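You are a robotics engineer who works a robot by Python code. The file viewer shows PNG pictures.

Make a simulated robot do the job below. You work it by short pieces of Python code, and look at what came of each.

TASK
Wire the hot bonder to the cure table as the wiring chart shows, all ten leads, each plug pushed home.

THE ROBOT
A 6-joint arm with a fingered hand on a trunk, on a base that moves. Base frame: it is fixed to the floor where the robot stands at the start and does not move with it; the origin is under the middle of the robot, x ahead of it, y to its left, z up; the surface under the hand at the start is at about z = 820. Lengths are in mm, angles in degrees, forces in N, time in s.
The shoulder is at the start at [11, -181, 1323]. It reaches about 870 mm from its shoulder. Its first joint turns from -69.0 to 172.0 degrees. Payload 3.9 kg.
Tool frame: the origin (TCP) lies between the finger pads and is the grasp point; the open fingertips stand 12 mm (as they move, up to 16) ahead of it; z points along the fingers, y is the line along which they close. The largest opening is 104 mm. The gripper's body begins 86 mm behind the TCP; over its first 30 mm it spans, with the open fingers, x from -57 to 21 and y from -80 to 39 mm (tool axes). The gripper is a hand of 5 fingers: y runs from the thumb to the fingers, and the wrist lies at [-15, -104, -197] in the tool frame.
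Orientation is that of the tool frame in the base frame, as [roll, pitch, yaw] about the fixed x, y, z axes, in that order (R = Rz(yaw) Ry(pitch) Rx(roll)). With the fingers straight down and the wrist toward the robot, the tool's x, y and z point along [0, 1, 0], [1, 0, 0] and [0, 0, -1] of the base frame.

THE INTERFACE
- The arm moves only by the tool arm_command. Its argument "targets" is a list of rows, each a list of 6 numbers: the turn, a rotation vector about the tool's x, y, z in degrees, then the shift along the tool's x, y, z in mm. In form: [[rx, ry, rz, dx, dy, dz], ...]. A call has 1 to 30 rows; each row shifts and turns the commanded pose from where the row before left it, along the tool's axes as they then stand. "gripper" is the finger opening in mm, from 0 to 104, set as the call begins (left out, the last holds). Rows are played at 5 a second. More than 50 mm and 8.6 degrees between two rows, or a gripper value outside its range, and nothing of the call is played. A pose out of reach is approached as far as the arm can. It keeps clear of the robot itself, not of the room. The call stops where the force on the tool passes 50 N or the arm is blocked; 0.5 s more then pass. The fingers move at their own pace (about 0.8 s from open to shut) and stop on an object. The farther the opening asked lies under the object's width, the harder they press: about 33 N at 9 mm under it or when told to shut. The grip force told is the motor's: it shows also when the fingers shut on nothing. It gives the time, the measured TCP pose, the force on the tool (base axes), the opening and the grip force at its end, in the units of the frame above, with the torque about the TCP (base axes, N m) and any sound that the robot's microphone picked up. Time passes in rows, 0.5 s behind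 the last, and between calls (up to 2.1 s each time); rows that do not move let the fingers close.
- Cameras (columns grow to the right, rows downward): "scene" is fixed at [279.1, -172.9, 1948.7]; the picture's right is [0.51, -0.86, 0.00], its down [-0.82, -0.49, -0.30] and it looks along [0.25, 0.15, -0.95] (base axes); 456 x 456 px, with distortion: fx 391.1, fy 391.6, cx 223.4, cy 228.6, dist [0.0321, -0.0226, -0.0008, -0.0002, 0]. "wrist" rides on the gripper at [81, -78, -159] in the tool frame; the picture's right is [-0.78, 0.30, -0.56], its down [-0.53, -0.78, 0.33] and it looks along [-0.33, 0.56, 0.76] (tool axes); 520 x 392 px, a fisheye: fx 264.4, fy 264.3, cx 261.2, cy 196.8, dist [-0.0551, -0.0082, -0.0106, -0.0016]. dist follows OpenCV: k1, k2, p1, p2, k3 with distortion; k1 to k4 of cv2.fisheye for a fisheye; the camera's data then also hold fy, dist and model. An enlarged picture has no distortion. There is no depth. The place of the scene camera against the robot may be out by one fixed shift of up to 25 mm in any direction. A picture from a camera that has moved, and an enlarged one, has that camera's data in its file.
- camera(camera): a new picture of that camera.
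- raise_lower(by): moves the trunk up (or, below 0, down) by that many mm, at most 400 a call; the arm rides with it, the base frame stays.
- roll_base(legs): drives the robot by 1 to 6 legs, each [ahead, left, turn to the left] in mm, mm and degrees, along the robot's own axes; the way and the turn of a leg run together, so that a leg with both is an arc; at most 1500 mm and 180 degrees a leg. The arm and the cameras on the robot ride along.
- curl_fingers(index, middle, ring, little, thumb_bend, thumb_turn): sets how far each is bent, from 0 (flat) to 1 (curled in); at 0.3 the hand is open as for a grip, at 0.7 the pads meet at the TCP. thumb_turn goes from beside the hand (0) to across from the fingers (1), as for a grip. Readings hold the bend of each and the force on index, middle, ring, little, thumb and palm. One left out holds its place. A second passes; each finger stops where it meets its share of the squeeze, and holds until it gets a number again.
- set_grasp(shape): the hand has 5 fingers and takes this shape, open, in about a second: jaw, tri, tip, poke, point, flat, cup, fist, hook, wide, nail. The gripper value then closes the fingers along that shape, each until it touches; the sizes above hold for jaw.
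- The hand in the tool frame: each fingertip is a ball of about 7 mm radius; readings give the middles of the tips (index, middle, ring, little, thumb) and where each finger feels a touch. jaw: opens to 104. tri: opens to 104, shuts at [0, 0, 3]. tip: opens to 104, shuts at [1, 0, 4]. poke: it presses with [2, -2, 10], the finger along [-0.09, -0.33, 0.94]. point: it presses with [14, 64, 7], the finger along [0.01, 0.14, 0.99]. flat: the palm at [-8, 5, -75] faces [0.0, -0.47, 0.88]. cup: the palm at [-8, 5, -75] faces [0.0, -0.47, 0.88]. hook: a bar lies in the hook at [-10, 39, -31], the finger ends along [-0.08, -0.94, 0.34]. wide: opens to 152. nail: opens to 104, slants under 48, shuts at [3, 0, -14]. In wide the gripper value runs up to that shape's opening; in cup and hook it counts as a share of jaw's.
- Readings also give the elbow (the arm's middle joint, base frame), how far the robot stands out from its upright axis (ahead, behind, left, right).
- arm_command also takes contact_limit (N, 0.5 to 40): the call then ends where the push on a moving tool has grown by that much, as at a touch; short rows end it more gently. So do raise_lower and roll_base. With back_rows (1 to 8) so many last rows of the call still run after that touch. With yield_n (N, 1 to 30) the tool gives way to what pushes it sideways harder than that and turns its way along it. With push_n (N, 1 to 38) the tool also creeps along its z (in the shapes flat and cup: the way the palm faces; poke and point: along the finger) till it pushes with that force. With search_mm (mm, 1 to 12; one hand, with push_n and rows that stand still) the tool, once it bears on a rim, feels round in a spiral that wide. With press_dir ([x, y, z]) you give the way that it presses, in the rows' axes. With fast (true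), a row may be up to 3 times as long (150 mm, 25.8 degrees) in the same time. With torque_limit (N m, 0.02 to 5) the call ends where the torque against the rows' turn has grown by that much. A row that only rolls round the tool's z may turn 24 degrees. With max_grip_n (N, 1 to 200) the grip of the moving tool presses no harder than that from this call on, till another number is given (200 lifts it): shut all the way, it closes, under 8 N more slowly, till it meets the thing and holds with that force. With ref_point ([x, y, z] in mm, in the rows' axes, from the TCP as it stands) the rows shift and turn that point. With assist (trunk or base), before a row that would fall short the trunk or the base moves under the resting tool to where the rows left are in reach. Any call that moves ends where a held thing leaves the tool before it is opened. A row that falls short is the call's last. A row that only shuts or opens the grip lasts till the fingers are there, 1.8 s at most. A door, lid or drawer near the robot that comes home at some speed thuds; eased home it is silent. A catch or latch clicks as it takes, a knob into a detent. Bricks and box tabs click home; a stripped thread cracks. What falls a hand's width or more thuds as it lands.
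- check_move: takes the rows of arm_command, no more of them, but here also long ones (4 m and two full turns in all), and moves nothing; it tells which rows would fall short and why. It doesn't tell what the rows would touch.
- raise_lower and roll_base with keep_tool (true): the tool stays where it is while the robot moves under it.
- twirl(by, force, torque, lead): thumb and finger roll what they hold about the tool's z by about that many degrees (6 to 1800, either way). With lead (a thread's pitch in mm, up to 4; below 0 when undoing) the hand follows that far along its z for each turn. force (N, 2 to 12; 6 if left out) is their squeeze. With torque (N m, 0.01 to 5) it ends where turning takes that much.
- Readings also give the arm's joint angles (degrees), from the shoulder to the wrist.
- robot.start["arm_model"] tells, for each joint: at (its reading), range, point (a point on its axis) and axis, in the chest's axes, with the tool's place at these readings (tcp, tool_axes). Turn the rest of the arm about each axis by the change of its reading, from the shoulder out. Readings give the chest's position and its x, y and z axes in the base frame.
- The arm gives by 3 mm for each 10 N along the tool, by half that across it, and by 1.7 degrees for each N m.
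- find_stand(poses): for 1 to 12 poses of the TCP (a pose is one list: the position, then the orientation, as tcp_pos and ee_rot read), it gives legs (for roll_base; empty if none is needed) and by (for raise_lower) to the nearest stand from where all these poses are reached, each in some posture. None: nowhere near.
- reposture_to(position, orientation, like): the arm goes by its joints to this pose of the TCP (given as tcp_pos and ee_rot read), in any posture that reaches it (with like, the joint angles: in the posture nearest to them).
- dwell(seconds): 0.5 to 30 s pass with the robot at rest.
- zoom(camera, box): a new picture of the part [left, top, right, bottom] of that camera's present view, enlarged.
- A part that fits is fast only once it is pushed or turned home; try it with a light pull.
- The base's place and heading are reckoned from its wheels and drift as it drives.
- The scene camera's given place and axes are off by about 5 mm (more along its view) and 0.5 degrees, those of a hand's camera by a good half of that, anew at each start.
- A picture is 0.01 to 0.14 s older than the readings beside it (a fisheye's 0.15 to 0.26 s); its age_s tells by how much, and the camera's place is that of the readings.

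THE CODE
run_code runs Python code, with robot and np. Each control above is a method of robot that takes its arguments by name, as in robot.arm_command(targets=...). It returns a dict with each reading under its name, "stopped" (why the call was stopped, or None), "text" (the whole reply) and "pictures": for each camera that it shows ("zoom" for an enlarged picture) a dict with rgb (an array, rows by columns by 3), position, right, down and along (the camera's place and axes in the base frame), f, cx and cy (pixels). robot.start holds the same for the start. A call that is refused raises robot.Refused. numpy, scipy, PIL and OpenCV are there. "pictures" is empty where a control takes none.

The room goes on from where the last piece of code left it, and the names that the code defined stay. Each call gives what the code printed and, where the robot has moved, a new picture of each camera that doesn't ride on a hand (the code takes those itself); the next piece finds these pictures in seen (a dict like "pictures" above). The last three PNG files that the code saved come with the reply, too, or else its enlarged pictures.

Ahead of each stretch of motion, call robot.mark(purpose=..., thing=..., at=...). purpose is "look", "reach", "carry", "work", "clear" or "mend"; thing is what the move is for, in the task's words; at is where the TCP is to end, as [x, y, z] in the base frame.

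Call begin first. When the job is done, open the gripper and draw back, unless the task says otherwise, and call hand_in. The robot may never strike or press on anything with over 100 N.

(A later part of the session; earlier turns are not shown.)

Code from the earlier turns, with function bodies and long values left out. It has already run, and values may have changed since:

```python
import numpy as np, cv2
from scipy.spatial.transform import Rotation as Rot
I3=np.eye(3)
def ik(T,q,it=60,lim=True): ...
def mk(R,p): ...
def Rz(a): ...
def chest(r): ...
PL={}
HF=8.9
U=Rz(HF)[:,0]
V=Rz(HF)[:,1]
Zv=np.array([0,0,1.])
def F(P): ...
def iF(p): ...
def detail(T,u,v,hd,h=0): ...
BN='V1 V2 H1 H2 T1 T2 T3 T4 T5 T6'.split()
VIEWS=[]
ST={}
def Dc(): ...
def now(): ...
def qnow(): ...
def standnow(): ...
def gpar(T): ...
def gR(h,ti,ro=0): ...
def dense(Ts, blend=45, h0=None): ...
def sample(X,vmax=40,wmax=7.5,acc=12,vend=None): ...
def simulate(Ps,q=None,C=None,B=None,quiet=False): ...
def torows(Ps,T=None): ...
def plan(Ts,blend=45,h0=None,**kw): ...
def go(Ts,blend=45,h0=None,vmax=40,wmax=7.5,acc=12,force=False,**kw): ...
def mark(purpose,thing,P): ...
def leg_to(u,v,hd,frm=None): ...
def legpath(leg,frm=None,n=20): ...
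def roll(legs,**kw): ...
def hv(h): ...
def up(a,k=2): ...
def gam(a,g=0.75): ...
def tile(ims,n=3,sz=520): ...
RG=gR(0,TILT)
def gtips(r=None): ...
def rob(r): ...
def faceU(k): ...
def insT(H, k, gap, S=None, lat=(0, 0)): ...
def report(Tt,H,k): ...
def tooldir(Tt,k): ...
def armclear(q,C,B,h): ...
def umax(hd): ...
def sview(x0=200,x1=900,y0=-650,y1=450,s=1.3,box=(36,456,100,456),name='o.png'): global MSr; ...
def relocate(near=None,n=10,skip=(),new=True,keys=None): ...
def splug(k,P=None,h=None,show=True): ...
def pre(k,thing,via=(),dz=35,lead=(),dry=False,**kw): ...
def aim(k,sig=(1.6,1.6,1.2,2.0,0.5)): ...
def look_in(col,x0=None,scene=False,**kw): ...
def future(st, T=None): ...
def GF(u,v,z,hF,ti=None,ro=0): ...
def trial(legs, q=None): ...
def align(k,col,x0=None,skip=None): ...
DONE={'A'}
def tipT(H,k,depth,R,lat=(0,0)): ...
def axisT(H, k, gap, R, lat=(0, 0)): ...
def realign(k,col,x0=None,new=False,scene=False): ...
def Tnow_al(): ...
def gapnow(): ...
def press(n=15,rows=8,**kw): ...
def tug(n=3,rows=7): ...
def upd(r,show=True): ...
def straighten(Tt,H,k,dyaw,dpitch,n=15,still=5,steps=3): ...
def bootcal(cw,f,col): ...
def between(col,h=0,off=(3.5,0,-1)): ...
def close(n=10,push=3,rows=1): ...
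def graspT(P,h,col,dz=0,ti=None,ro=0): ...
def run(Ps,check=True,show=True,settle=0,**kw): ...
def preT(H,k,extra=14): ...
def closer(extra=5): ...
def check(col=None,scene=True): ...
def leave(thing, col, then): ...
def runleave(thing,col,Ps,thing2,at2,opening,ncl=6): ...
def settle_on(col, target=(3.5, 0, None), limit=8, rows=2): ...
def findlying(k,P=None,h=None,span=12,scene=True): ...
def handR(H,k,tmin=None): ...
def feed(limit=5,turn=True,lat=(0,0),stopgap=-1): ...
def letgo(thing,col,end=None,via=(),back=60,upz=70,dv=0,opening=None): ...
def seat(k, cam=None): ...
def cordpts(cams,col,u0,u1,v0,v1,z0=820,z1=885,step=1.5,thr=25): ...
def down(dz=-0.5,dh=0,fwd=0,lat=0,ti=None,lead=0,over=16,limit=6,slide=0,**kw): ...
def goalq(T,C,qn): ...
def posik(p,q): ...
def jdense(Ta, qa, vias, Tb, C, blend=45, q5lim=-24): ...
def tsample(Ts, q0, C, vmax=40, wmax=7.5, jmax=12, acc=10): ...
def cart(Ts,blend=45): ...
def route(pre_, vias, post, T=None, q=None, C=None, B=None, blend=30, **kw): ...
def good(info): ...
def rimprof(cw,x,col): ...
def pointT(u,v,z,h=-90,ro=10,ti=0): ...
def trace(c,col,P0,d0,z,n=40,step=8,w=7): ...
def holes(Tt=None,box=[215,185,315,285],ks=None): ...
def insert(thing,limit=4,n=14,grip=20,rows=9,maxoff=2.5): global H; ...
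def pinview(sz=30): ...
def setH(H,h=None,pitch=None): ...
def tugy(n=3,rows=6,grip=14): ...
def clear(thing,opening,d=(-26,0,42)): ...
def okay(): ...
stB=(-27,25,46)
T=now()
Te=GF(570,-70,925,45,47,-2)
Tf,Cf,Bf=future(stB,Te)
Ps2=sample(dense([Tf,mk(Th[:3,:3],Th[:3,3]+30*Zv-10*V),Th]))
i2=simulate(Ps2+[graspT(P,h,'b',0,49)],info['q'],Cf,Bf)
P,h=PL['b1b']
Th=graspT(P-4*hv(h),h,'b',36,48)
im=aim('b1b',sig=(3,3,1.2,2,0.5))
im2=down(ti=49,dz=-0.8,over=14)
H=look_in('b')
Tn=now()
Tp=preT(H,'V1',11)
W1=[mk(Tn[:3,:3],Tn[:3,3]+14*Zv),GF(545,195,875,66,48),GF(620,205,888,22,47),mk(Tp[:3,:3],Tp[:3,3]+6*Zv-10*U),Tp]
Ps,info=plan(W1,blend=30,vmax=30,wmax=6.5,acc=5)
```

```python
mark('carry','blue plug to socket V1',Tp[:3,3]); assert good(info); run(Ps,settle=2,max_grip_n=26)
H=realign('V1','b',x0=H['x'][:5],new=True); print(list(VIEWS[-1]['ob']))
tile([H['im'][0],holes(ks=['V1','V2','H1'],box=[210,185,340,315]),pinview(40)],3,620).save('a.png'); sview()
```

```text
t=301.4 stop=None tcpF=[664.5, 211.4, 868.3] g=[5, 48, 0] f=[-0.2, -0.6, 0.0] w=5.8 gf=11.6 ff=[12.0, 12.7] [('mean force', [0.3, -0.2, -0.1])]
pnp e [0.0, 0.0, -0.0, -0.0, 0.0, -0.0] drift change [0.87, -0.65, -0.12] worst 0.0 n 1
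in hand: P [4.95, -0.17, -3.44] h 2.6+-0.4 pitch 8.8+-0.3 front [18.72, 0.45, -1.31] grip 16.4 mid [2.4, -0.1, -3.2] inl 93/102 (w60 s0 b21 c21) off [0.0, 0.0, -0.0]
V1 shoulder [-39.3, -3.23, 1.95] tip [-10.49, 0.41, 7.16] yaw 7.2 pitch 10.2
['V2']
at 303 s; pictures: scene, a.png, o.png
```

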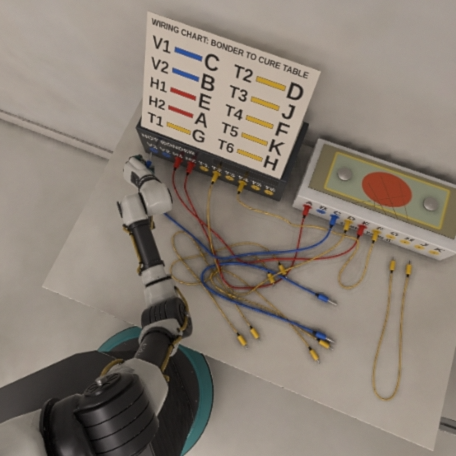

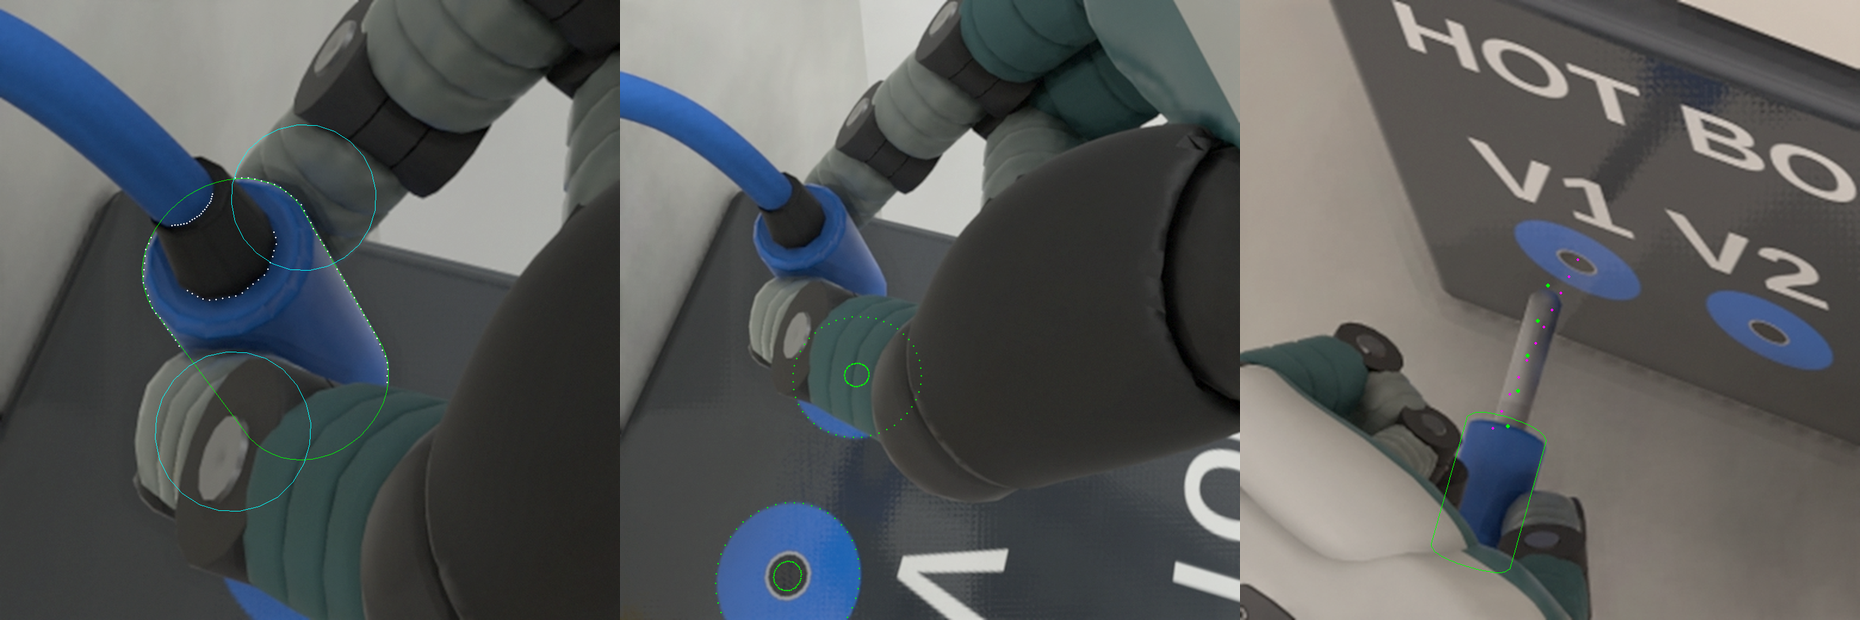

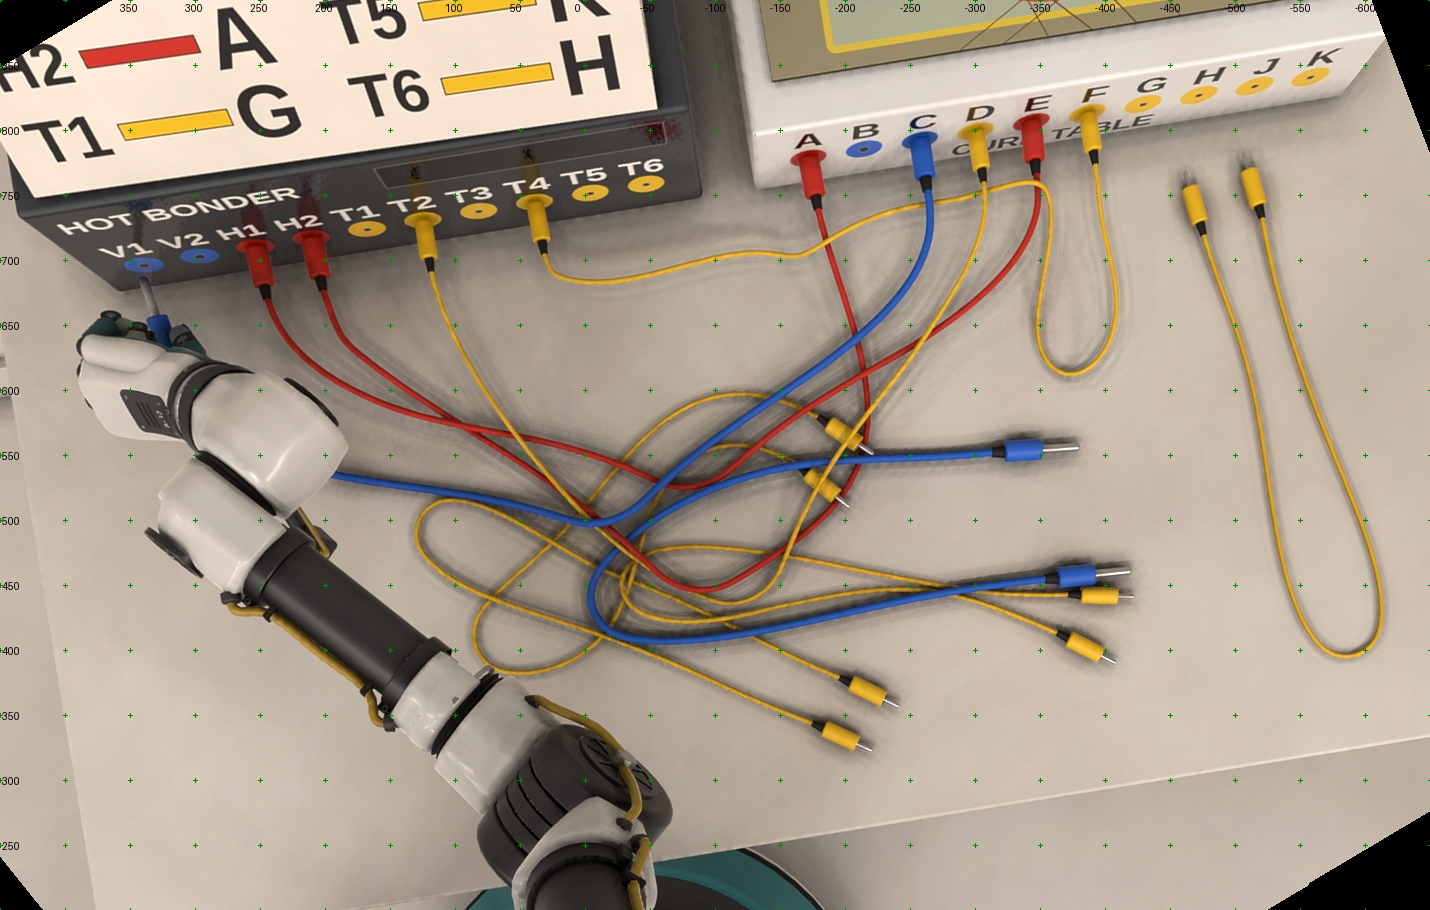

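```python
def handR(H,k,tmin=None):
    T=insT(H,k,0); g=gpar(T); tm=((40.5 if k in BN else 36.5)+max(0,18.5-H['grip'])*0.8) if tmin is None else tmin
    return Rz(ST['yb'])@Rot.from_rotvec(faceU(k)*np.radians(ST['roll'])).as_matrix()@gR(g[0],np.clip(g[1],tm,57),0)
k,H,Tt,r0=ST['al']; mark('work','blue plug into socket V1',axisT(H,k,0,handR(H,k))[:3,3]); closer(4)
H=realign('V1','b',x0=H['x'][:5]); print(list(VIEWS[-1]['ob']))
tile([H['im'][0],holes(ks=['V1','V2','H1'],box=[210,185,340,315]),pinview(34)],3,620).save('a.png')
```

```text
t=304.0 stop=None tcpF=[671.5, 215.3, 865.6] g=[-1, 42, 0] f=[0.1, -0.6, 0.0] w=6.8 gf=11.9 ff=[12.2, 12.7] [('mean force', [0.2, -0.3, -0.2])]
pnp e [-1.46, 0.58, -0.31, -0.03, -0.07, 0.03] drift change [-0.0, -0.12, -0.01] worst 0.2 n 1
in hand: P [4.87, -0.18, -3.16] h 4.6+-0.4 pitch 10.8+-0.3 front [18.53, 0.91, -0.55] grip 17.1 mid [1.7, -0.8, -3.5] inl 86/100 (w58 s0 b21 c21) off [0.0, 0.0, 0.0]
V1 shoulder [-34.2, 0.16, -1.6] tip [-4.9, 1.52, 1.5] yaw 2.7 pitch 6.0
['V2']
at 304 s; pictures: scene, a.png
```

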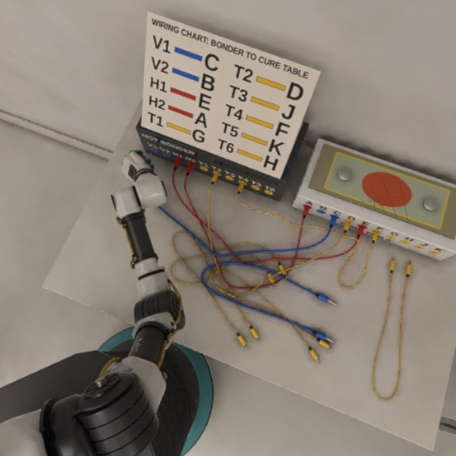

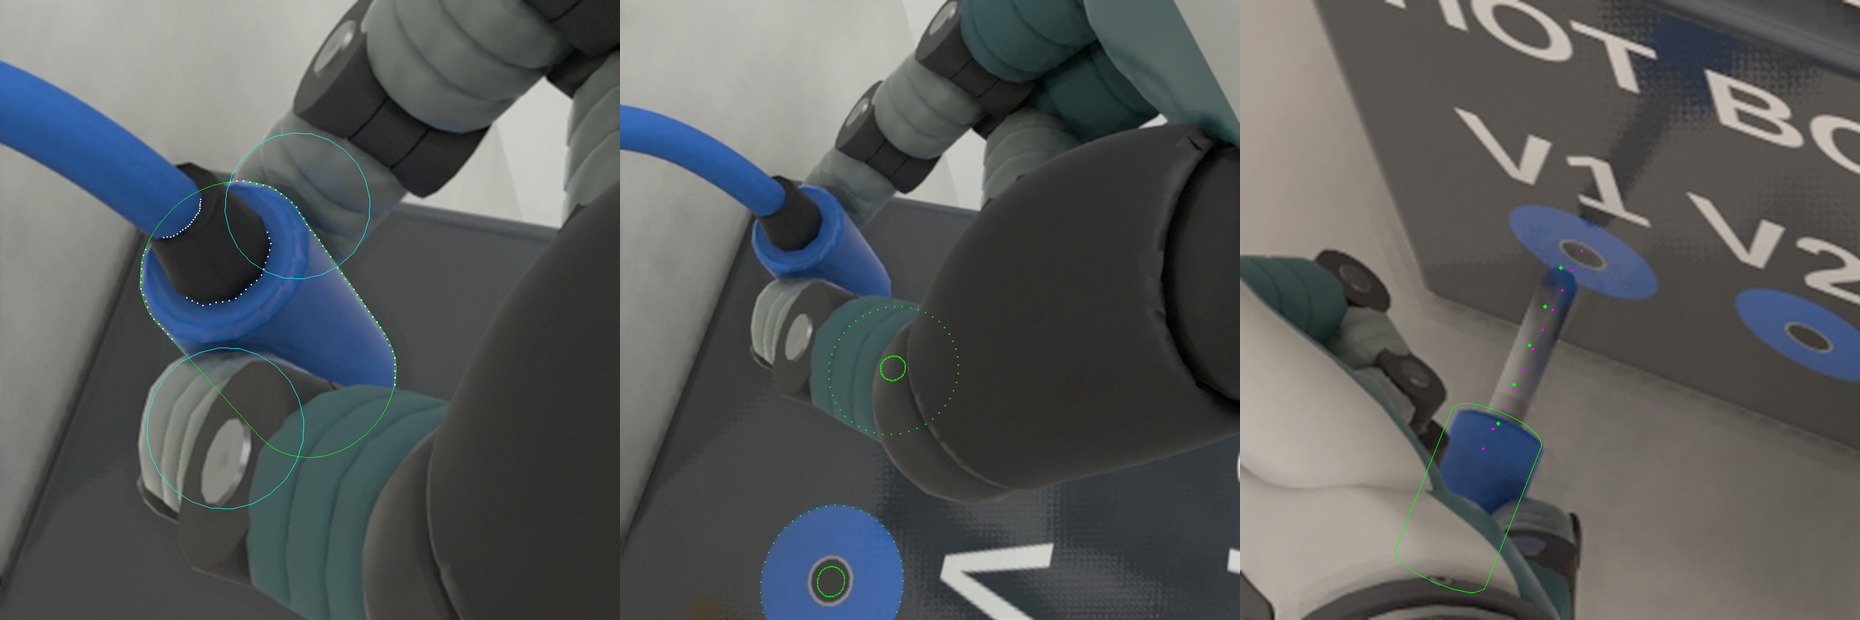

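```python
H=setH(H,h=3.9)
g=feed(limit=7); pinview(34).save('a.png')
```

```text
V1 shoulder [-34.19, -0.16, -1.6] tip [-4.87, 0.86, 1.49] yaw 2.0 pitch 6.0
t=306.9 stop=stopped in row 10: the force on the tool changed by as much as was asked; t tcpF=[693.0, 215.6, 868.0] g=[-2, 42, 0] f=[2.9, -0.6, -1.0] w=5.0 gf=24.9 ff=[24.7, 24.6] 
gap by the hand 12.7  pinch off axis -0.2 -1.0
at 307 s; pictures: scene, a.png
```

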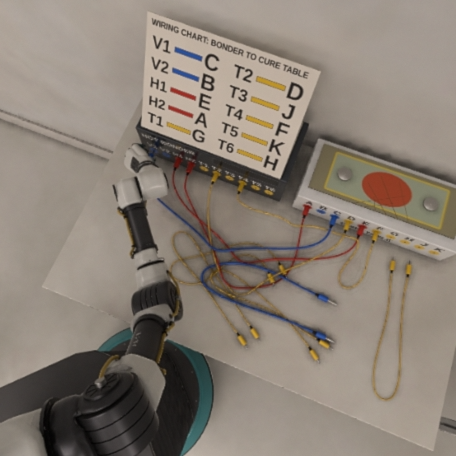

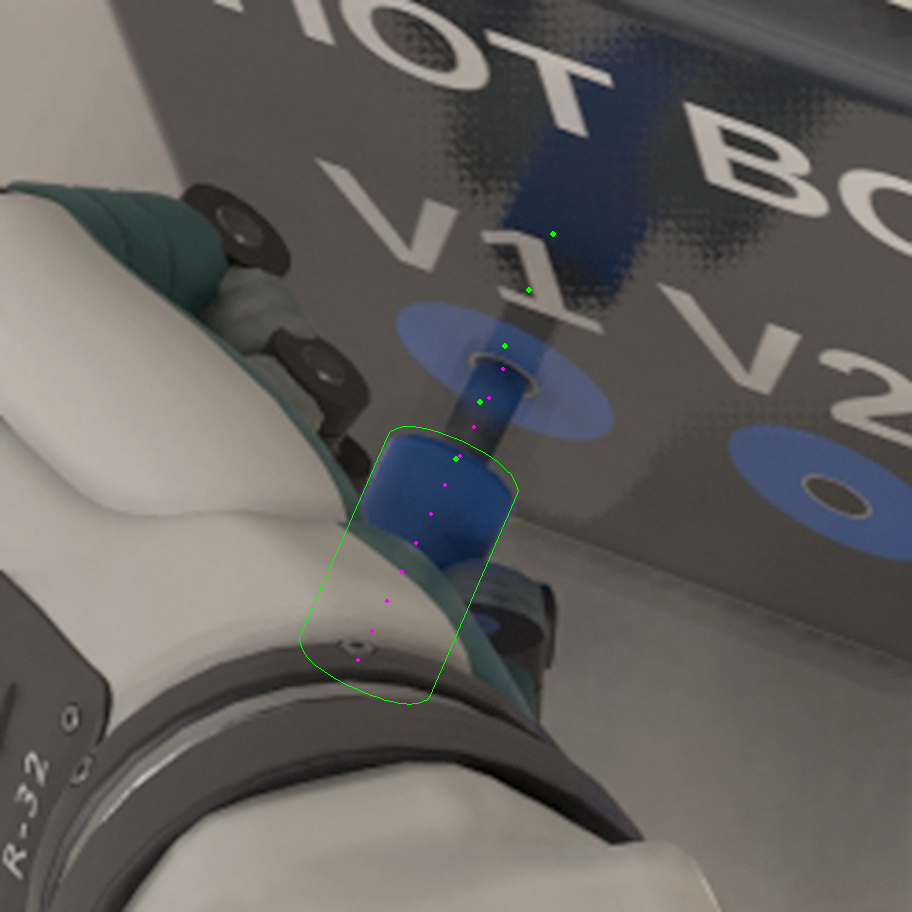

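```python
def pressr(n=17,dt=0,dr=0,still=8,**kw):
    k,H,_,_=ST['al']; Tn=Tnow_al(); piv=(Tn@mk(RG.T,np.zeros(3))@np.r_[H['front']-H['a']*H['grip'],1])[:3]; u=faceU(k); yax=Tn[:3,1]; Ps=[]
    for s in (1/3,2/3,1):
        Rw=Rot.from_rotvec(u*np.radians(dr*s)).as_matrix()@Rot.from_rotvec(-yax*np.radians(dt*s)).as_matrix(); Ps.append(mk(I3,piv)@mk(Rw,np.zeros(3))@mk(I3,-piv)@Tn)
    r=upd(robot.arm_command(targets=torows(Ps,Tn)+[[0]*6]*still,push_n=n,press_dir=tooldir(Ps[-1],k),**kw)); gapnow(); print(r.get('touch')); return r
r=pressr(17,3,0,10,max_grip_n=30); pinview(34).save('a.png')
```

```text
t=309.9 stop=None tcpF=[703.5, 215.7, 867.9] g=[-2, 44, 0] f=[-11.9, 0.8, 0.9] w=5.9 gf=30.0 ff=[30.9, 30.9] [('mean force', [-14.5, -0.2, 2.0])]
gap by the hand 2.0  pinch off axis -0.2 -1.1
[[1.4, 7.4, 4.3], None, None, None, [2.4, -7.8, 2.9]]
at 310 s; pictures: scene, a.png
```

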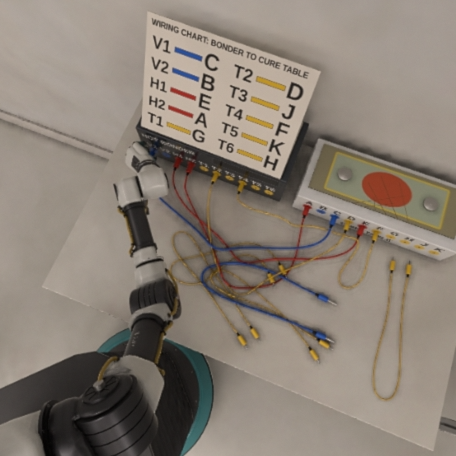

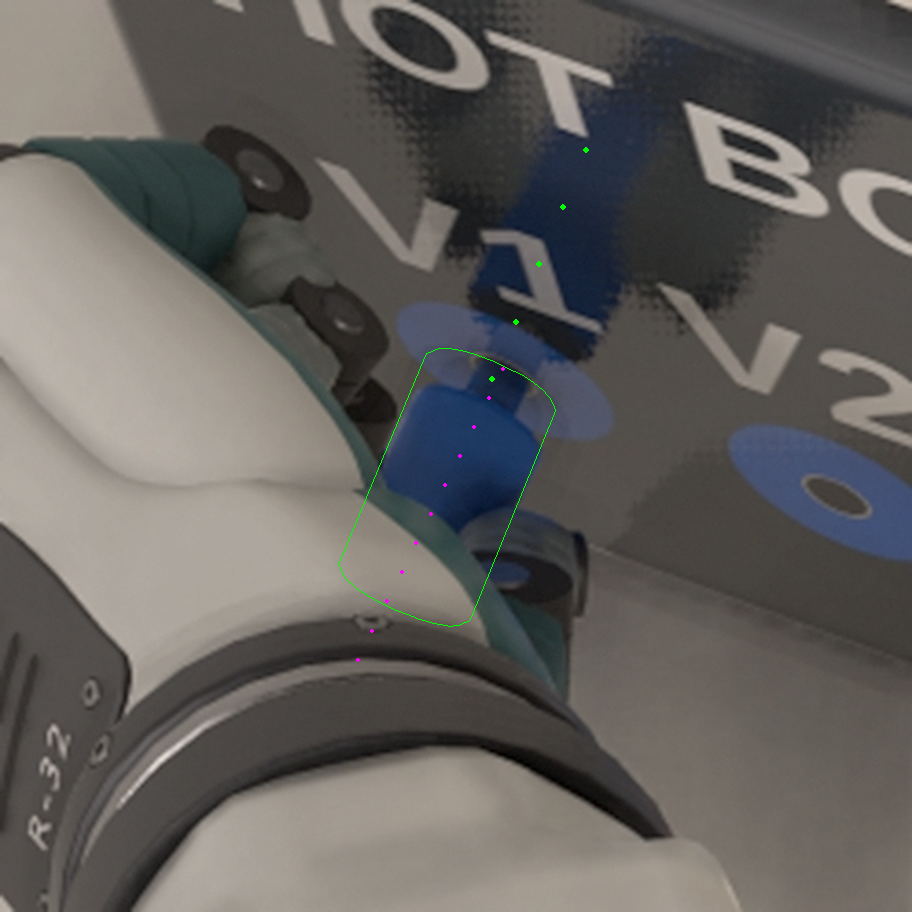

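```python
T2_,H2=check(); print(F(T2_[:3,3]),F(Tnow_al()[:3,3]),ST['r']['moment'],ST['r']['wrist_force']); holes(T2_,ks=['V1','V2','H1'],box=[210,185,340,315]).save('b.png')
```

```text
in hand: P [2.12, -0.69, -3.66] h 1.6+-0.4 pitch 4.4+-0.4 front [16.02, -0.29, -2.59] grip 14.7 mid [1.3, -0.7, -3.1] inl 86/90 (w48 s0 b21 c21) off [-0.0, 0.0, 0.0]
V1 shoulder [-4.81, -0.58, -0.62] tip [24.68, -1.01, 0.12] yaw -0.8 pitch 1.4
moment [0.03, 0.05, 0.1]
[703.4 213.4 868. ] [703.4 213.4 868. ] [0.02, 0.05, 0.1] [-11.9, -1.1, 0.9]
at 310 s; pictures: a.png, b.png
```

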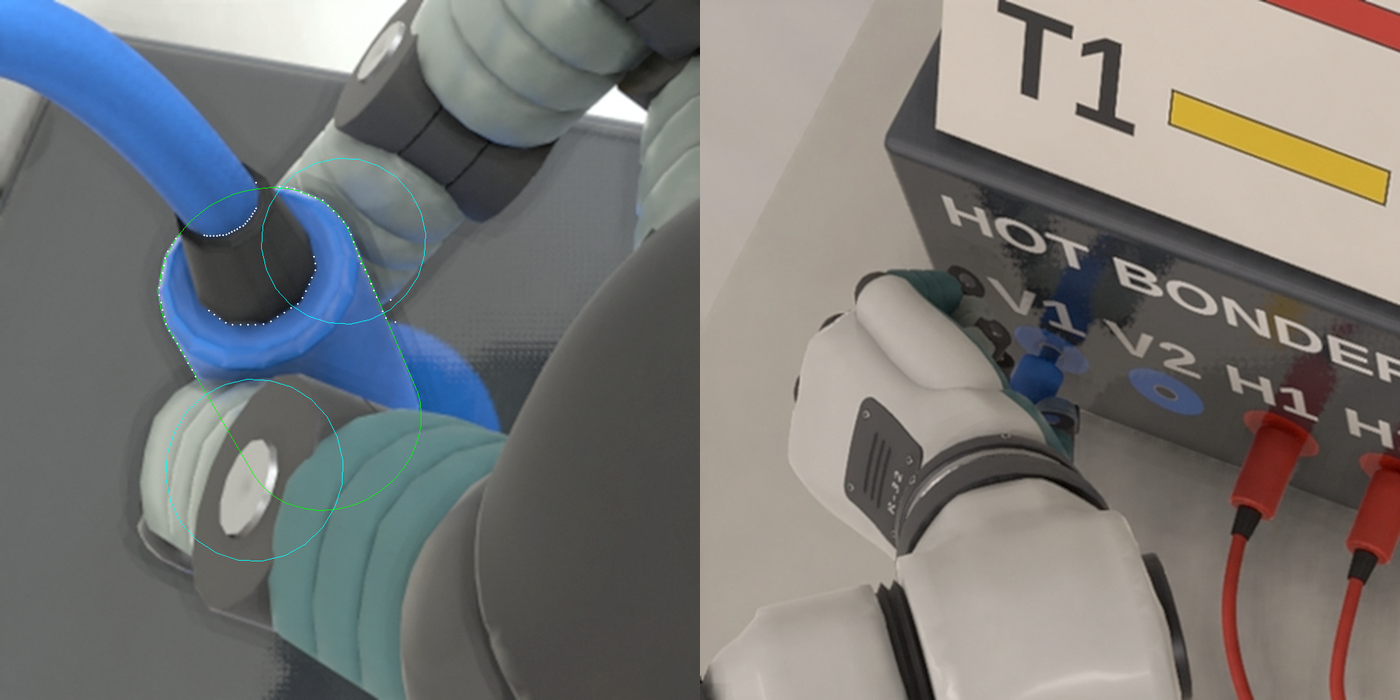

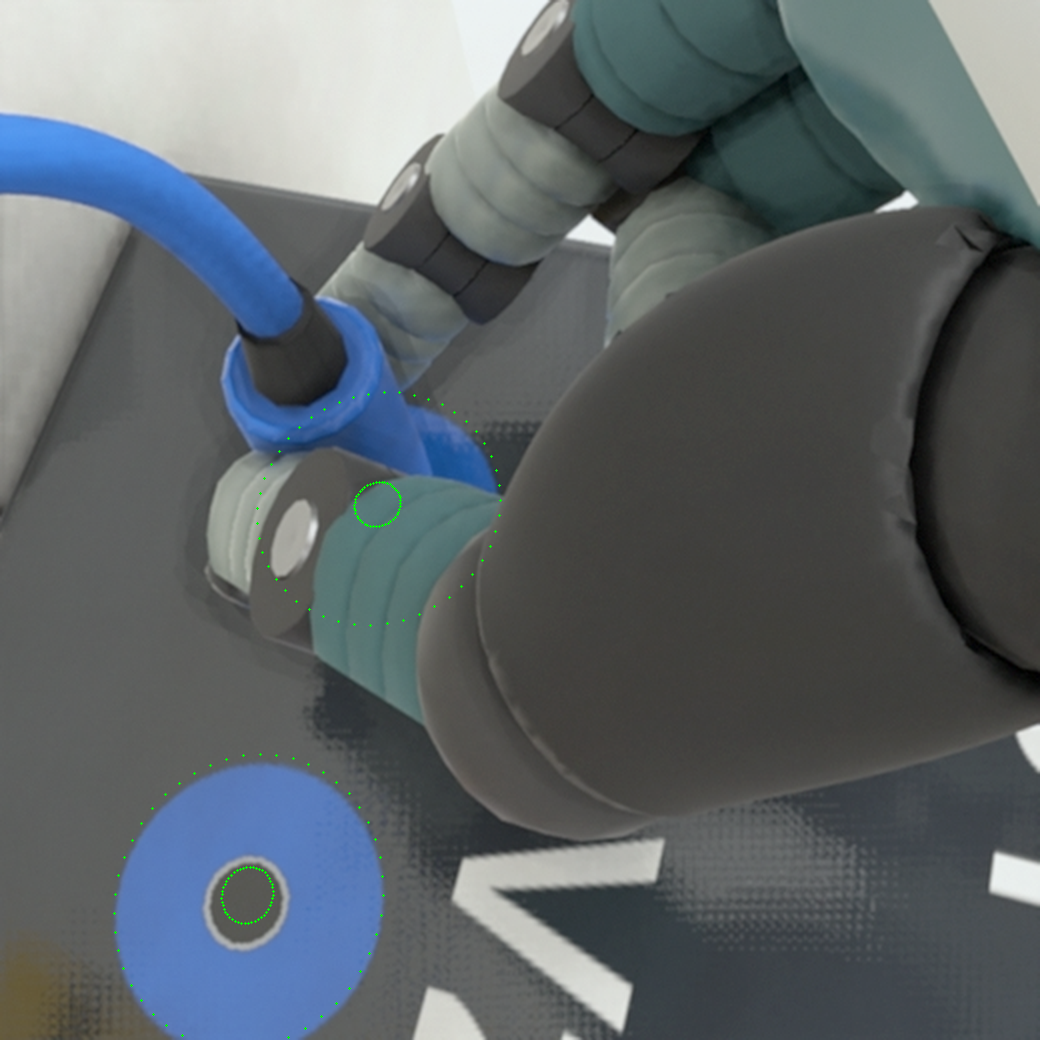

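```python
def pressr(n=17,dt=0,dr=0,dy=0,still=8,**kw):
    k,H,_,_=ST['al']; Tn=Tnow_al(); gt=gtips(); piv=(Tn@mk(RG.T,np.zeros(3))@np.r_[(gt[0]+gt[4])/2,1])[:3]; u=faceU(k); yax=Tn[:3,1]; Ps=[]
    for s in (1/3,2/3,1):
        Rw=Rz(dy*s)@Rot.from_rotvec(u*np.radians(dr*s)).as_matrix()@Rot.from_rotvec(-yax*np.radians(dt*s)).as_matrix(); Ps.append(mk(I3,piv)@mk(Rw,np.zeros(3))@mk(I3,-piv)@Tn)
    r=upd(robot.arm_command(targets=torows(Ps,Tn)+[[0]*6]*still,push_n=n,press_dir=tooldir(Ps[-1],k),**kw)); gapnow(); print('moment',np.round(F(r['moment']),2).tolist(),r.get('touch')); return r
r=pressr(16,2,0,3.5,6,max_grip_n=36); pinview(34).save('a.png')
```

```text
t=311.9 stop=None tcpF=[708.4, 213.7, 867.8] g=[1, 46, 0] f=[-15.2, -1.8, 2.0] w=6.8 gf=33.1 ff=[31.7, 33.9] [('mean force', [-12.6, -1.6, 1.6]), ('heard', 'snap')]
gap by the hand -3.2  pinch off axis -2.2 -1.1
moment [0.04, 0.06, 0.01] [[1.7, 7.7, 3.5], None, None, None, [2.0, -7.6, 2.9]]
at 312 s; pictures: scene, a.png
```

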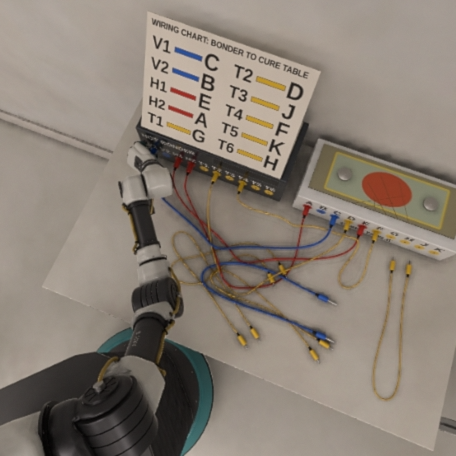

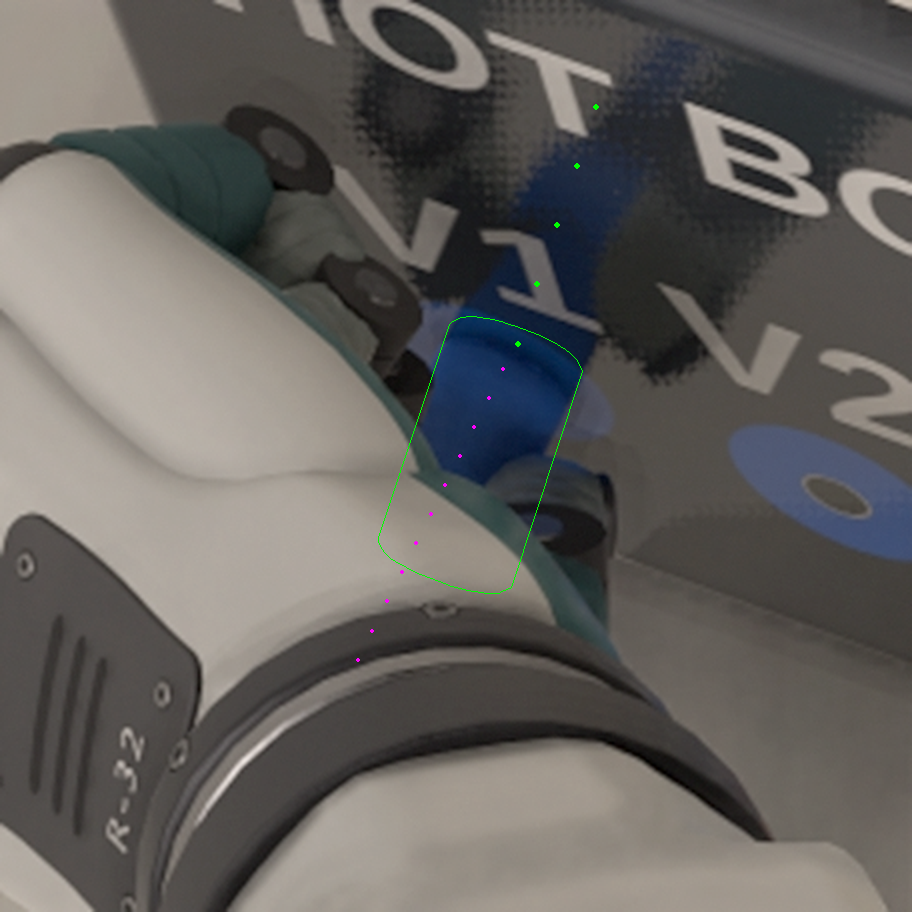

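```python
tug(3,6); PL['b2a']=(iF([494,-419,828.2]),-96.3+HF); im=splug('b2a'); P,h=PL['b2a']
Th=graspT(P-4*hv(h),h,'b',36,50); T=now(); Tr=mk(T[:3,:3],T[:3,3]-30*U-4*V+42*Zv)
Ps=sample(dense([Tr,GF(620,100,940,-12,47),GF(530,-300,930,-80,48),mk(Th[:3,:3],Th[:3,3]+25*Zv+15*V),Th]),vmax=48,acc=12); info=simulate(Ps+[graspT(P,h,'b',0,52)],q=ik(np.linalg.inv(Dc()@chest(ST['r']))@Tr,qnow())[0]); print(info['Q'][::3].round())
```

```text
t=313.3 stop=None tcpF=[705.5, 212.6, 867.4] g=[1, 47, 0] f=[4.1, -3.9, -0.5] w=6.2 gf=33.2 ff=[26.7, 30.6] [('mean force', [1.1, -2.4, -0.8])]
gap by the hand -0.2  pinch off axis -3.2 -1.5
b2a F [ 494.9 -418.3  828.2] hF -95.4 inl 104 120 moved 1.1
sim n=20 err 58.3 dq 33 col 56 tb 34 bx 75 |q5| 44 jm [0, 39, 27, 145, 33, 67] end [-51, 54, 88, -11, -71, 75]
[[ 20.  16.  80.  19. -44. -65.]
 [  9.  20.  95.  11. -47. -50.]
 [-11.  31. 110.  -8. -51. -13.]
 [-31.  49. 114. -19. -62.  28.]
 [-66.  95. 117.  -5. -80.  95.]
 [-66.  89. 113.   7. -81. 102.]
 [-66.  80. 102.   6. -73. 100.]]
at 313 s; pictures: scene, 1454_zoom.png
```

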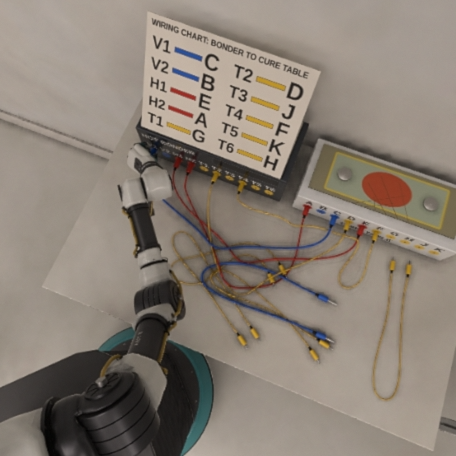

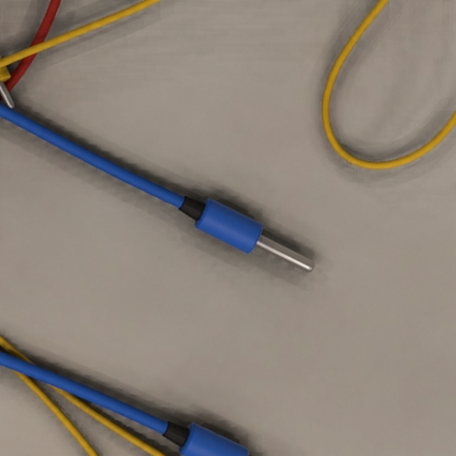

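```python
tests=dict(b2a=graspT(P,h,'b',0,52),b2aH=GF(505,-400,905,-90,50),mid=GF(590,-250,925,-50,50),b2b=GF(393,-420,829,-92,52),b2bH=GF(430,-410,890,-75,50),V2=GF(709,171,869,1,44),V2p=GF(660,171,880,0,46),B=GF(711,-329,869,3,42,-10),Bp=GF(668,-329,898,3,46,-10))
for st in [(-27,-20,38),(-27,-40,38),(-27,-20,35),(-27,-55,40),(-25,0,34)]:
    print(st)
    for n,T_ in tests.items(): print('  ',n,detail(T_,*st))
```

```text
(-27, -20, 38)
   b2a m 3 q [-28, 40, 87, -24, -74, 51] col 148 tb 20 bx 209
   b2aH m 19 q [-47, 64, 106, -7, -79, 65] col 211 tb 107 bx 215
   mid m 36 q [-30, 52, 105, -19, -51, 29] col 180 tb 115 bx 163
   b2b m 5 q [-48, 39, 101, -31, -75, 62] col 161 tb 24 bx 316
   b2bH m -50 q [-66, 66, 113, -27, -76, 81] col 195 tb 98 bx 291
   V2 m 15 q [38, 7, 49, 27, -36, -85] col 57 tb 126 bx 35
   V2p m 5 q [27, 4, 69, 16, -40, -75] col 10 tb 133 bx 88
   B m 19 q [6, 60, 50, 105, -47, -129] col 196 tb 146 bx 42
   Bp m 14 q [-27, 78, 70, 145, -26, -141] col 233 tb 167 bx 97
(-27, -40, 38)
   b2a m 2 q [-26, 37, 88, -26, -75, 49] col 137 tb 19 bx 209
   b2aH m 27 q [-39, 56, 106, -11, -82, 56] col 192 tb 102 bx 215
   mid m 38 q [-25, 46, 106, -19, -53, 21] col 164 tb 116 bx 163
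   b2b m 4 q [-45, 35, 102, -33, -77, 58] col 147 tb 22 bx 316
   b2bH m -50 q [-66, 73, 115, -23, -77, 86] col 194 tb 112 bx 272
   V2 m 15 q [42, 6, 44, 26, -33, -85] col 65 tb 126 bx 35
   V2p m 5 q [29, 2, 65, 14, -39, -74] col 9 tb 133 bx 88
   B m 19 q [4, 60, 55, 102, -44, -124] col 194 tb 146 bx 42
   Bp m 11 q [-27, 78, 74, 139, -23, -135] col 233 tb 167 bx 97
(-27, -20, 35)
   b2a m 2 q [-23, 37, 85, -27, -72, 46] col 135 tb 19 bx 209
   b2aH m 30 q [-36, 54, 104, -13, -79, 52] col 187 tb 100 bx 215
   mid m 38 q [-22, 44, 104, -18, -50, 16] col 159 tb 116 bx 163
   b2b m 3 q [-44, 37, 100, -33, -74, 57] col 150 tb 22 bx 316
   b2bH m -50 q [-66, 74, 112, -24, -74, 86] col 205 tb 110 bx 275
   V2 m 15 q [42, 4, 44, 28, -34, -88] col 63 tb 126 bx 35
   V2p m 3 q [29, 1, 65, 16, -40, -78] col 5 tb 133 bx 88
   B m 19 q [14, 56, 48, 96, -51, -129] col 189 tb 146 bx 42
   Bp m 18 q [-17, 72, 73, 122, -30, -127] col 219 tb 167 bx 97
(-27, -55, 40)
   b2a m 2 q [-27, 37, 89, -25, -78, 50] col 137 tb 20 bx 209
   b2aH m 25 q [-41, 57, 107, -11, -84, 59] col 194 tb 103 bx 215
   mid m 37 q [-26, 46, 107, -20, -55, 23] col 165 tb 115 bx 163
   b2b m 4 q [-45, 34, 103, -33, -79, 59] col 142 tb 22 bx 316
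   b2bH m -50 q [-66, 71, 116, -23, -79, 85] col 187 tb 112 bx 275
   V2 m 15 q [42, 6, 43, 25, -32, -83] col 67 tb 126 bx 35
   V2p m 6 q [29, 2, 64, 12, -38, -72] col 12 tb 133 bx 88
   B m 19 q [-2, 62, 60, 105, -40, -121] col 199 tb 146 bx 42
   Bp m 8 q [-33, 83, 74, 156, -20, -146] col 241 tb 167 bx 97
(-25, 0, 34)
   b2a m 2 q [-24, 39, 85, -26, -70, 47] col 141 tb 19 bx 209
   b2aH m 27 q [-39, 58, 103, -11, -76, 55] col 196 tb 102 bx 215
   mid m 36 q [-25, 48, 104, -18, -48, 20] col 168 tb 116 bx 163
   b2b m 4 q [-45, 39, 99, -32, -72, 59] col 160 tb 23 bx 316
   b2bH m -50 q [-66, 68, 111, -28, -71, 79] col 203 tb 96 bx 300
   V2 m 15 q [39, 5, 48, 29, -37, -89] col 55 tb 126 bx 35
   V2p m 1 q [27, 2, 68, 18, -41, -79] col 2 tb 133 bx 88
   B m 19 q [20, 55, 41, 95, -55, -134] col 189 tb 146 bx 42
   Bp m 22 q [-14, 71, 69, 122, -34, -130] col 217 tb 167 bx 97
at 313 s; pictures: none, as the robot has not moved
```

```python
DONE.add('V1'); stD=(-27,-35,38)
T=now(); Te=GF(610,120,930,-12,47)
Ps=[T,T]+sample(dense([T,mk(T[:3,:3],T[:3,3]-10*U+22*Zv),GF(665,200,915,-2,47),Te],blend=25),vmax=36,acc=8); info=simulate(Ps)
Tf,Cf,Bf=future(stD,Te); print(F(Tf[:3,3]),gpar(Tf)-[HF,0,0],legpath(leg_to(*stD))[:,0].max())
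Ps2=sample(dense([Tf,GF(545,-280,925,-72,48),mk(Th[:3,:3],Th[:3,3]+22*Zv+15*V+8*U),Th]),vmax=46,acc=12); i2=simulate(Ps2+[graspT(P,h,'b',0,52)],info['q'],Cf,Bf)
if good(info) and good(i2):
    mark('clear','blue plug in socket V1',Te[:3,3]); run(Ps,gripper=26)
    mark('reach','plug of the second blue lead',graspT(P,h,'b')[:3,3]); roll([leg_to(*stD)])
    relocate(skip=DONE); print(standnow()); [seat(k_) for k_ in ('V1','C')]
    go([GF(545,-280,925,-72,48),mk(Th[:3,:3],Th[:3,3]+22*Zv+15*V+8*U),Th],vmax=46,acc=12,settle=2,gripper=28)
    im=aim('b2a',sig=(3,3,1.2,2,0.5)); c=robot.camera(camera='wrist')['pictures']['wrist']; tile([im,up(gam(c['rgb']),2)],2,750).save('a.png')
```

```text
sim n=11 err 0.0 dq 9 col 52 tb 112 bx 43 |q5| 35 jm [67, 39, 41, 139, 66, 98] end [1, 19, 103, 1, -49, -39]
[615.2 -36.3 930. ] [-20.6  47.    0. ] -24.772410038169582
sim n=16 err 0.0 dq 10 col 64 tb 20 bx 145 |q5| 49 jm [35, 42, 35, 139, 31, 120] end [-26, 38, 88, -25, -75, 49]
t=317.4 stop=None tcpF=[606.7, 117.7, 930.4] g=[-12, 47, 0] f=[-0.1, 0.6, 0.1] w=26.0 gf=0.0 ff=[0.1, 0.0] 
t=319.2 stop=None tcpF=[610.3, -33.6, 929.1] g=[-20, 47, 0] f=[-0.4, 0.6, -0.9] w=26.0 gf=0.1 ff=[0.0, 0.0] 
stand [-29.6 -36.5  38.3]
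pnp e [-0.5, -0.08, 0.14, 0.01, -0.02, 0.04] drift change [0.5, -0.79, -0.32] worst 0.2 n 5
T3:(-0.1,0.7) r13.6 n90; T1:(-0.1,0.7) r13.6 n90; T5:(-0.0,0.8) r13.6 n90; T6:(-0.1,0.8) r13.6 n90; V2:(-0.1,0.6) r13.6 n90; 
pnp e [-0.5, -0.08, 0.14, 0.02, -0.02, 0.04] drift change [-0.0, 0.01, -0.0] worst 0.2 n 5
[-29.2 -37.3  38. ]
V1 gap 0.8 side -0.8 72 75 | C gap -3.0 side 0.2 69 91 | sim n=15 err 0.0 dq 10 col 61 tb 61 bx 152 |q5| 49 jm [36, 42, 36, 141, 32, 121] end [-30, 45, 96, -18, -80, 51]
t=323.3 stop=None tcpF=[497.5, -410.9, 869.9] g=[-95, 50, 0] f=[-0.4, -0.7, 0.1] w=27.5 gf=0.1 ff=[0.0, 0.1] [('mean force', [-0.2, 0.1, -0.1])]
aim b2a dP [4.4, -1.3, 0.7] dh -0.1 pitch -0.1 inl 104 104
at 323 s; pictures: scene, a.png
```

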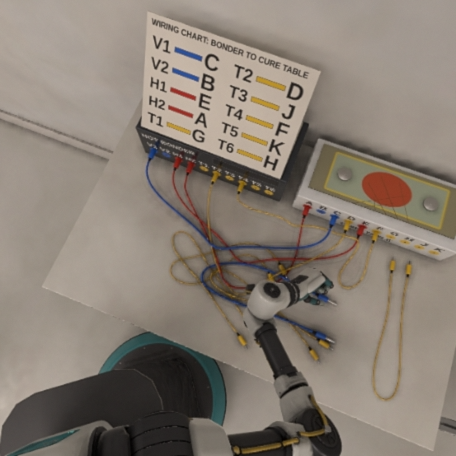

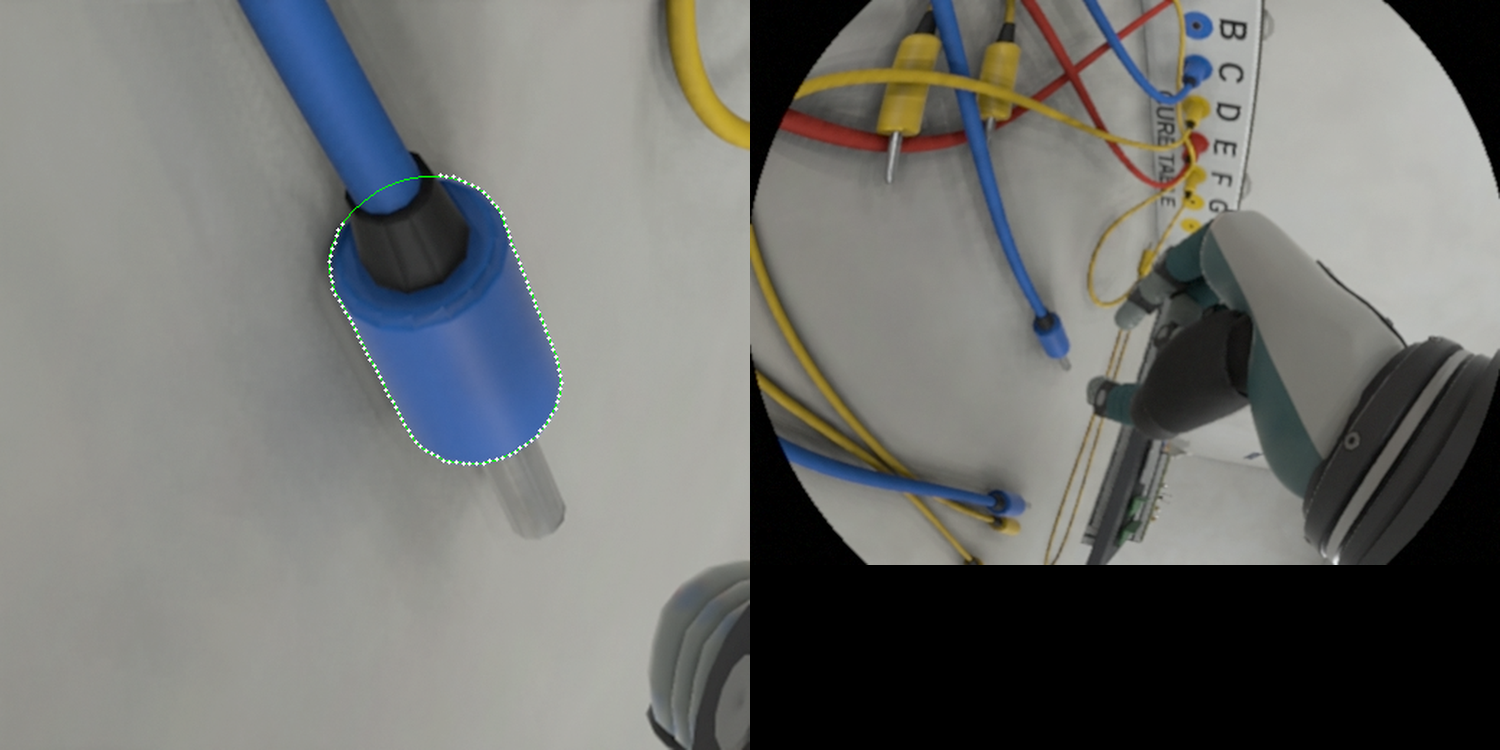

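```python
im2=down(ti=51,dz=-0.8,over=14,fwd=-0.7)
if okay():
    close(18,0,2); H=look_in('b'); tile([im2,H['im'][0]],2,700).save('a.png')
    ST['roll']=0; Tn=now(); Tp=preT(H,'V2',13); print(F(Tp[:3,3]),gpar(Tp)-[HF,0,0])
    W1=[mk(Tn[:3,:3],Tn[:3,3]+14*Zv),GF(508,-402,895,-90,51),GF(580,-300,925,-62,50),GF(635,-120,930,-25,49)]
    Ps,info=plan(W1,blend=45,vmax=30,wmax=6,acc=5); print(robot.check_move(targets=torows(Ps)[:30])['text'][:200])
else: im2.save('a.png')
```

```text
t=325.4 stop=None tcpF=[499.8, -411.1, 830.8] g=[-96, 51, 0] f=[0.7, -0.0, 3.3] w=27.6 gf=0.0 ff=[1.4, 1.5] 
plug from between the tips [6.3, -2.0, -0.2] h 0.4 inl 81 84 tips [[-6.4, 23.1, -0.2], [-6.1, -19.1, 0.6]] [[3.1, 23.2, 12.0], None, None, None, [2.4, -26.1, 12.3]]
ok True
okay True [ 6.3 -2.  -0.2]
t=326.4 stop=None tcpF=[499.8, -410.1, 831.1] g=[-96, 51, 1] f=[1.4, -0.6, 3.4] w=5.6 gf=15.5 ff=[7.0, 3.2] [('mean force', [0.4, 0.1, 3.4])]
in hand: P [8.77, 0.51, -2.59] h -1.0+-0.5 pitch -3.4+-0.3 front [22.69, 0.26, -3.41] grip 19.4 mid [3.3, 0.3, -2.6] inl 94/103 (w61 s0 b21 c21) off [0.0, 0.0, -0.0]
[658.9 169.2 867.3] [ 2.3 50.4  0. ]
sim n=19 err 0.0 dq 8 col 114 tb 23 bx 128 |q5| 42 jm [32, 56, 40, 139, 36, 123] end [-6, 33, 101, 2, -42, -25]
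every row is in reach
fingertips at the last pose, as now bent (base frame): [[655.0, -23.0, 923.0], [617.0, -31.0, 964.0], [621.0, -35.0, 982.0], [623.0, -37.0, 994.0], [647.0, -49.0, 925.0]]
at 326 s; pictures: scene, a.png
```

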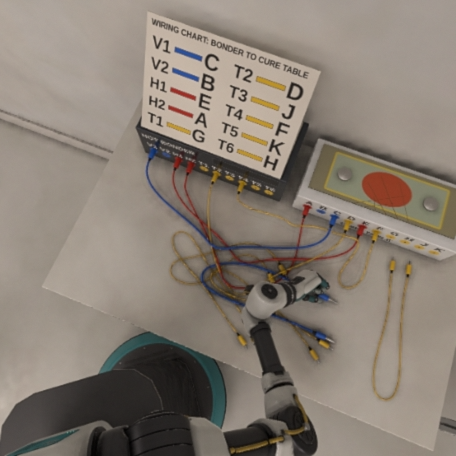

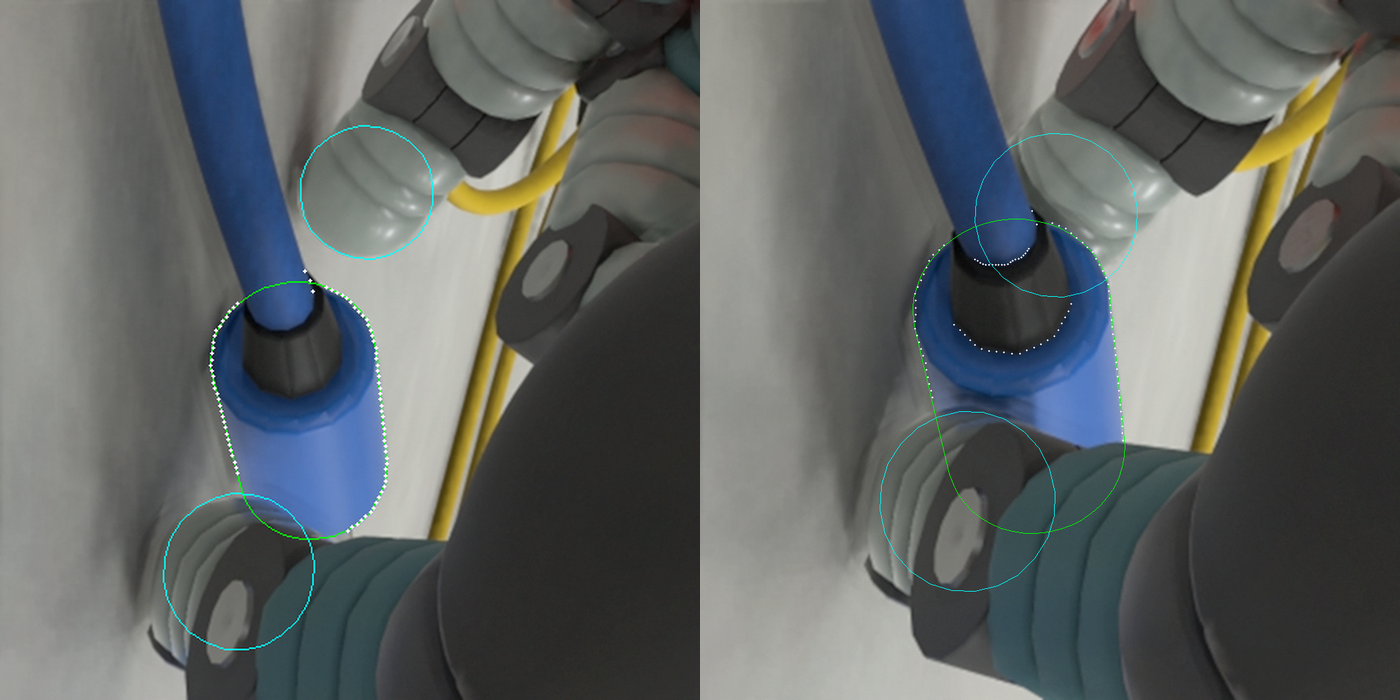

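```python
mark('carry','blue plug to socket V2',Tp[:3,3]); assert good(info); run(Ps,max_grip_n=28,settle=1)
H=look_in('b',x0=H['x'][:5],sang=15); sview(); c=robot.camera(camera='wrist')['pictures']['wrist']; tile([H['im'][0],up(gam(c['rgb']),2)],2,700).save('a.png')
```

```text
t=331.5 stop=None tcpF=[634.8, -120.1, 926.3] g=[-25, 49, 0] f=[0.1, -0.3, 0.9] w=8.9 gf=12.7 ff=[12.5, 12.5] 
in hand: P [8.15, 0.78, -3.01] h 2.1+-0.5 pitch 1.3+-0.3 front [22.08, 1.29, -2.68] grip 20.1 mid [2.0, 0.1, -2.8] inl 87/100 (w58 s0 b21 c21) off [0.0, -0.0, 0.0]
at 341 s; pictures: scene, o.png, a.png
```

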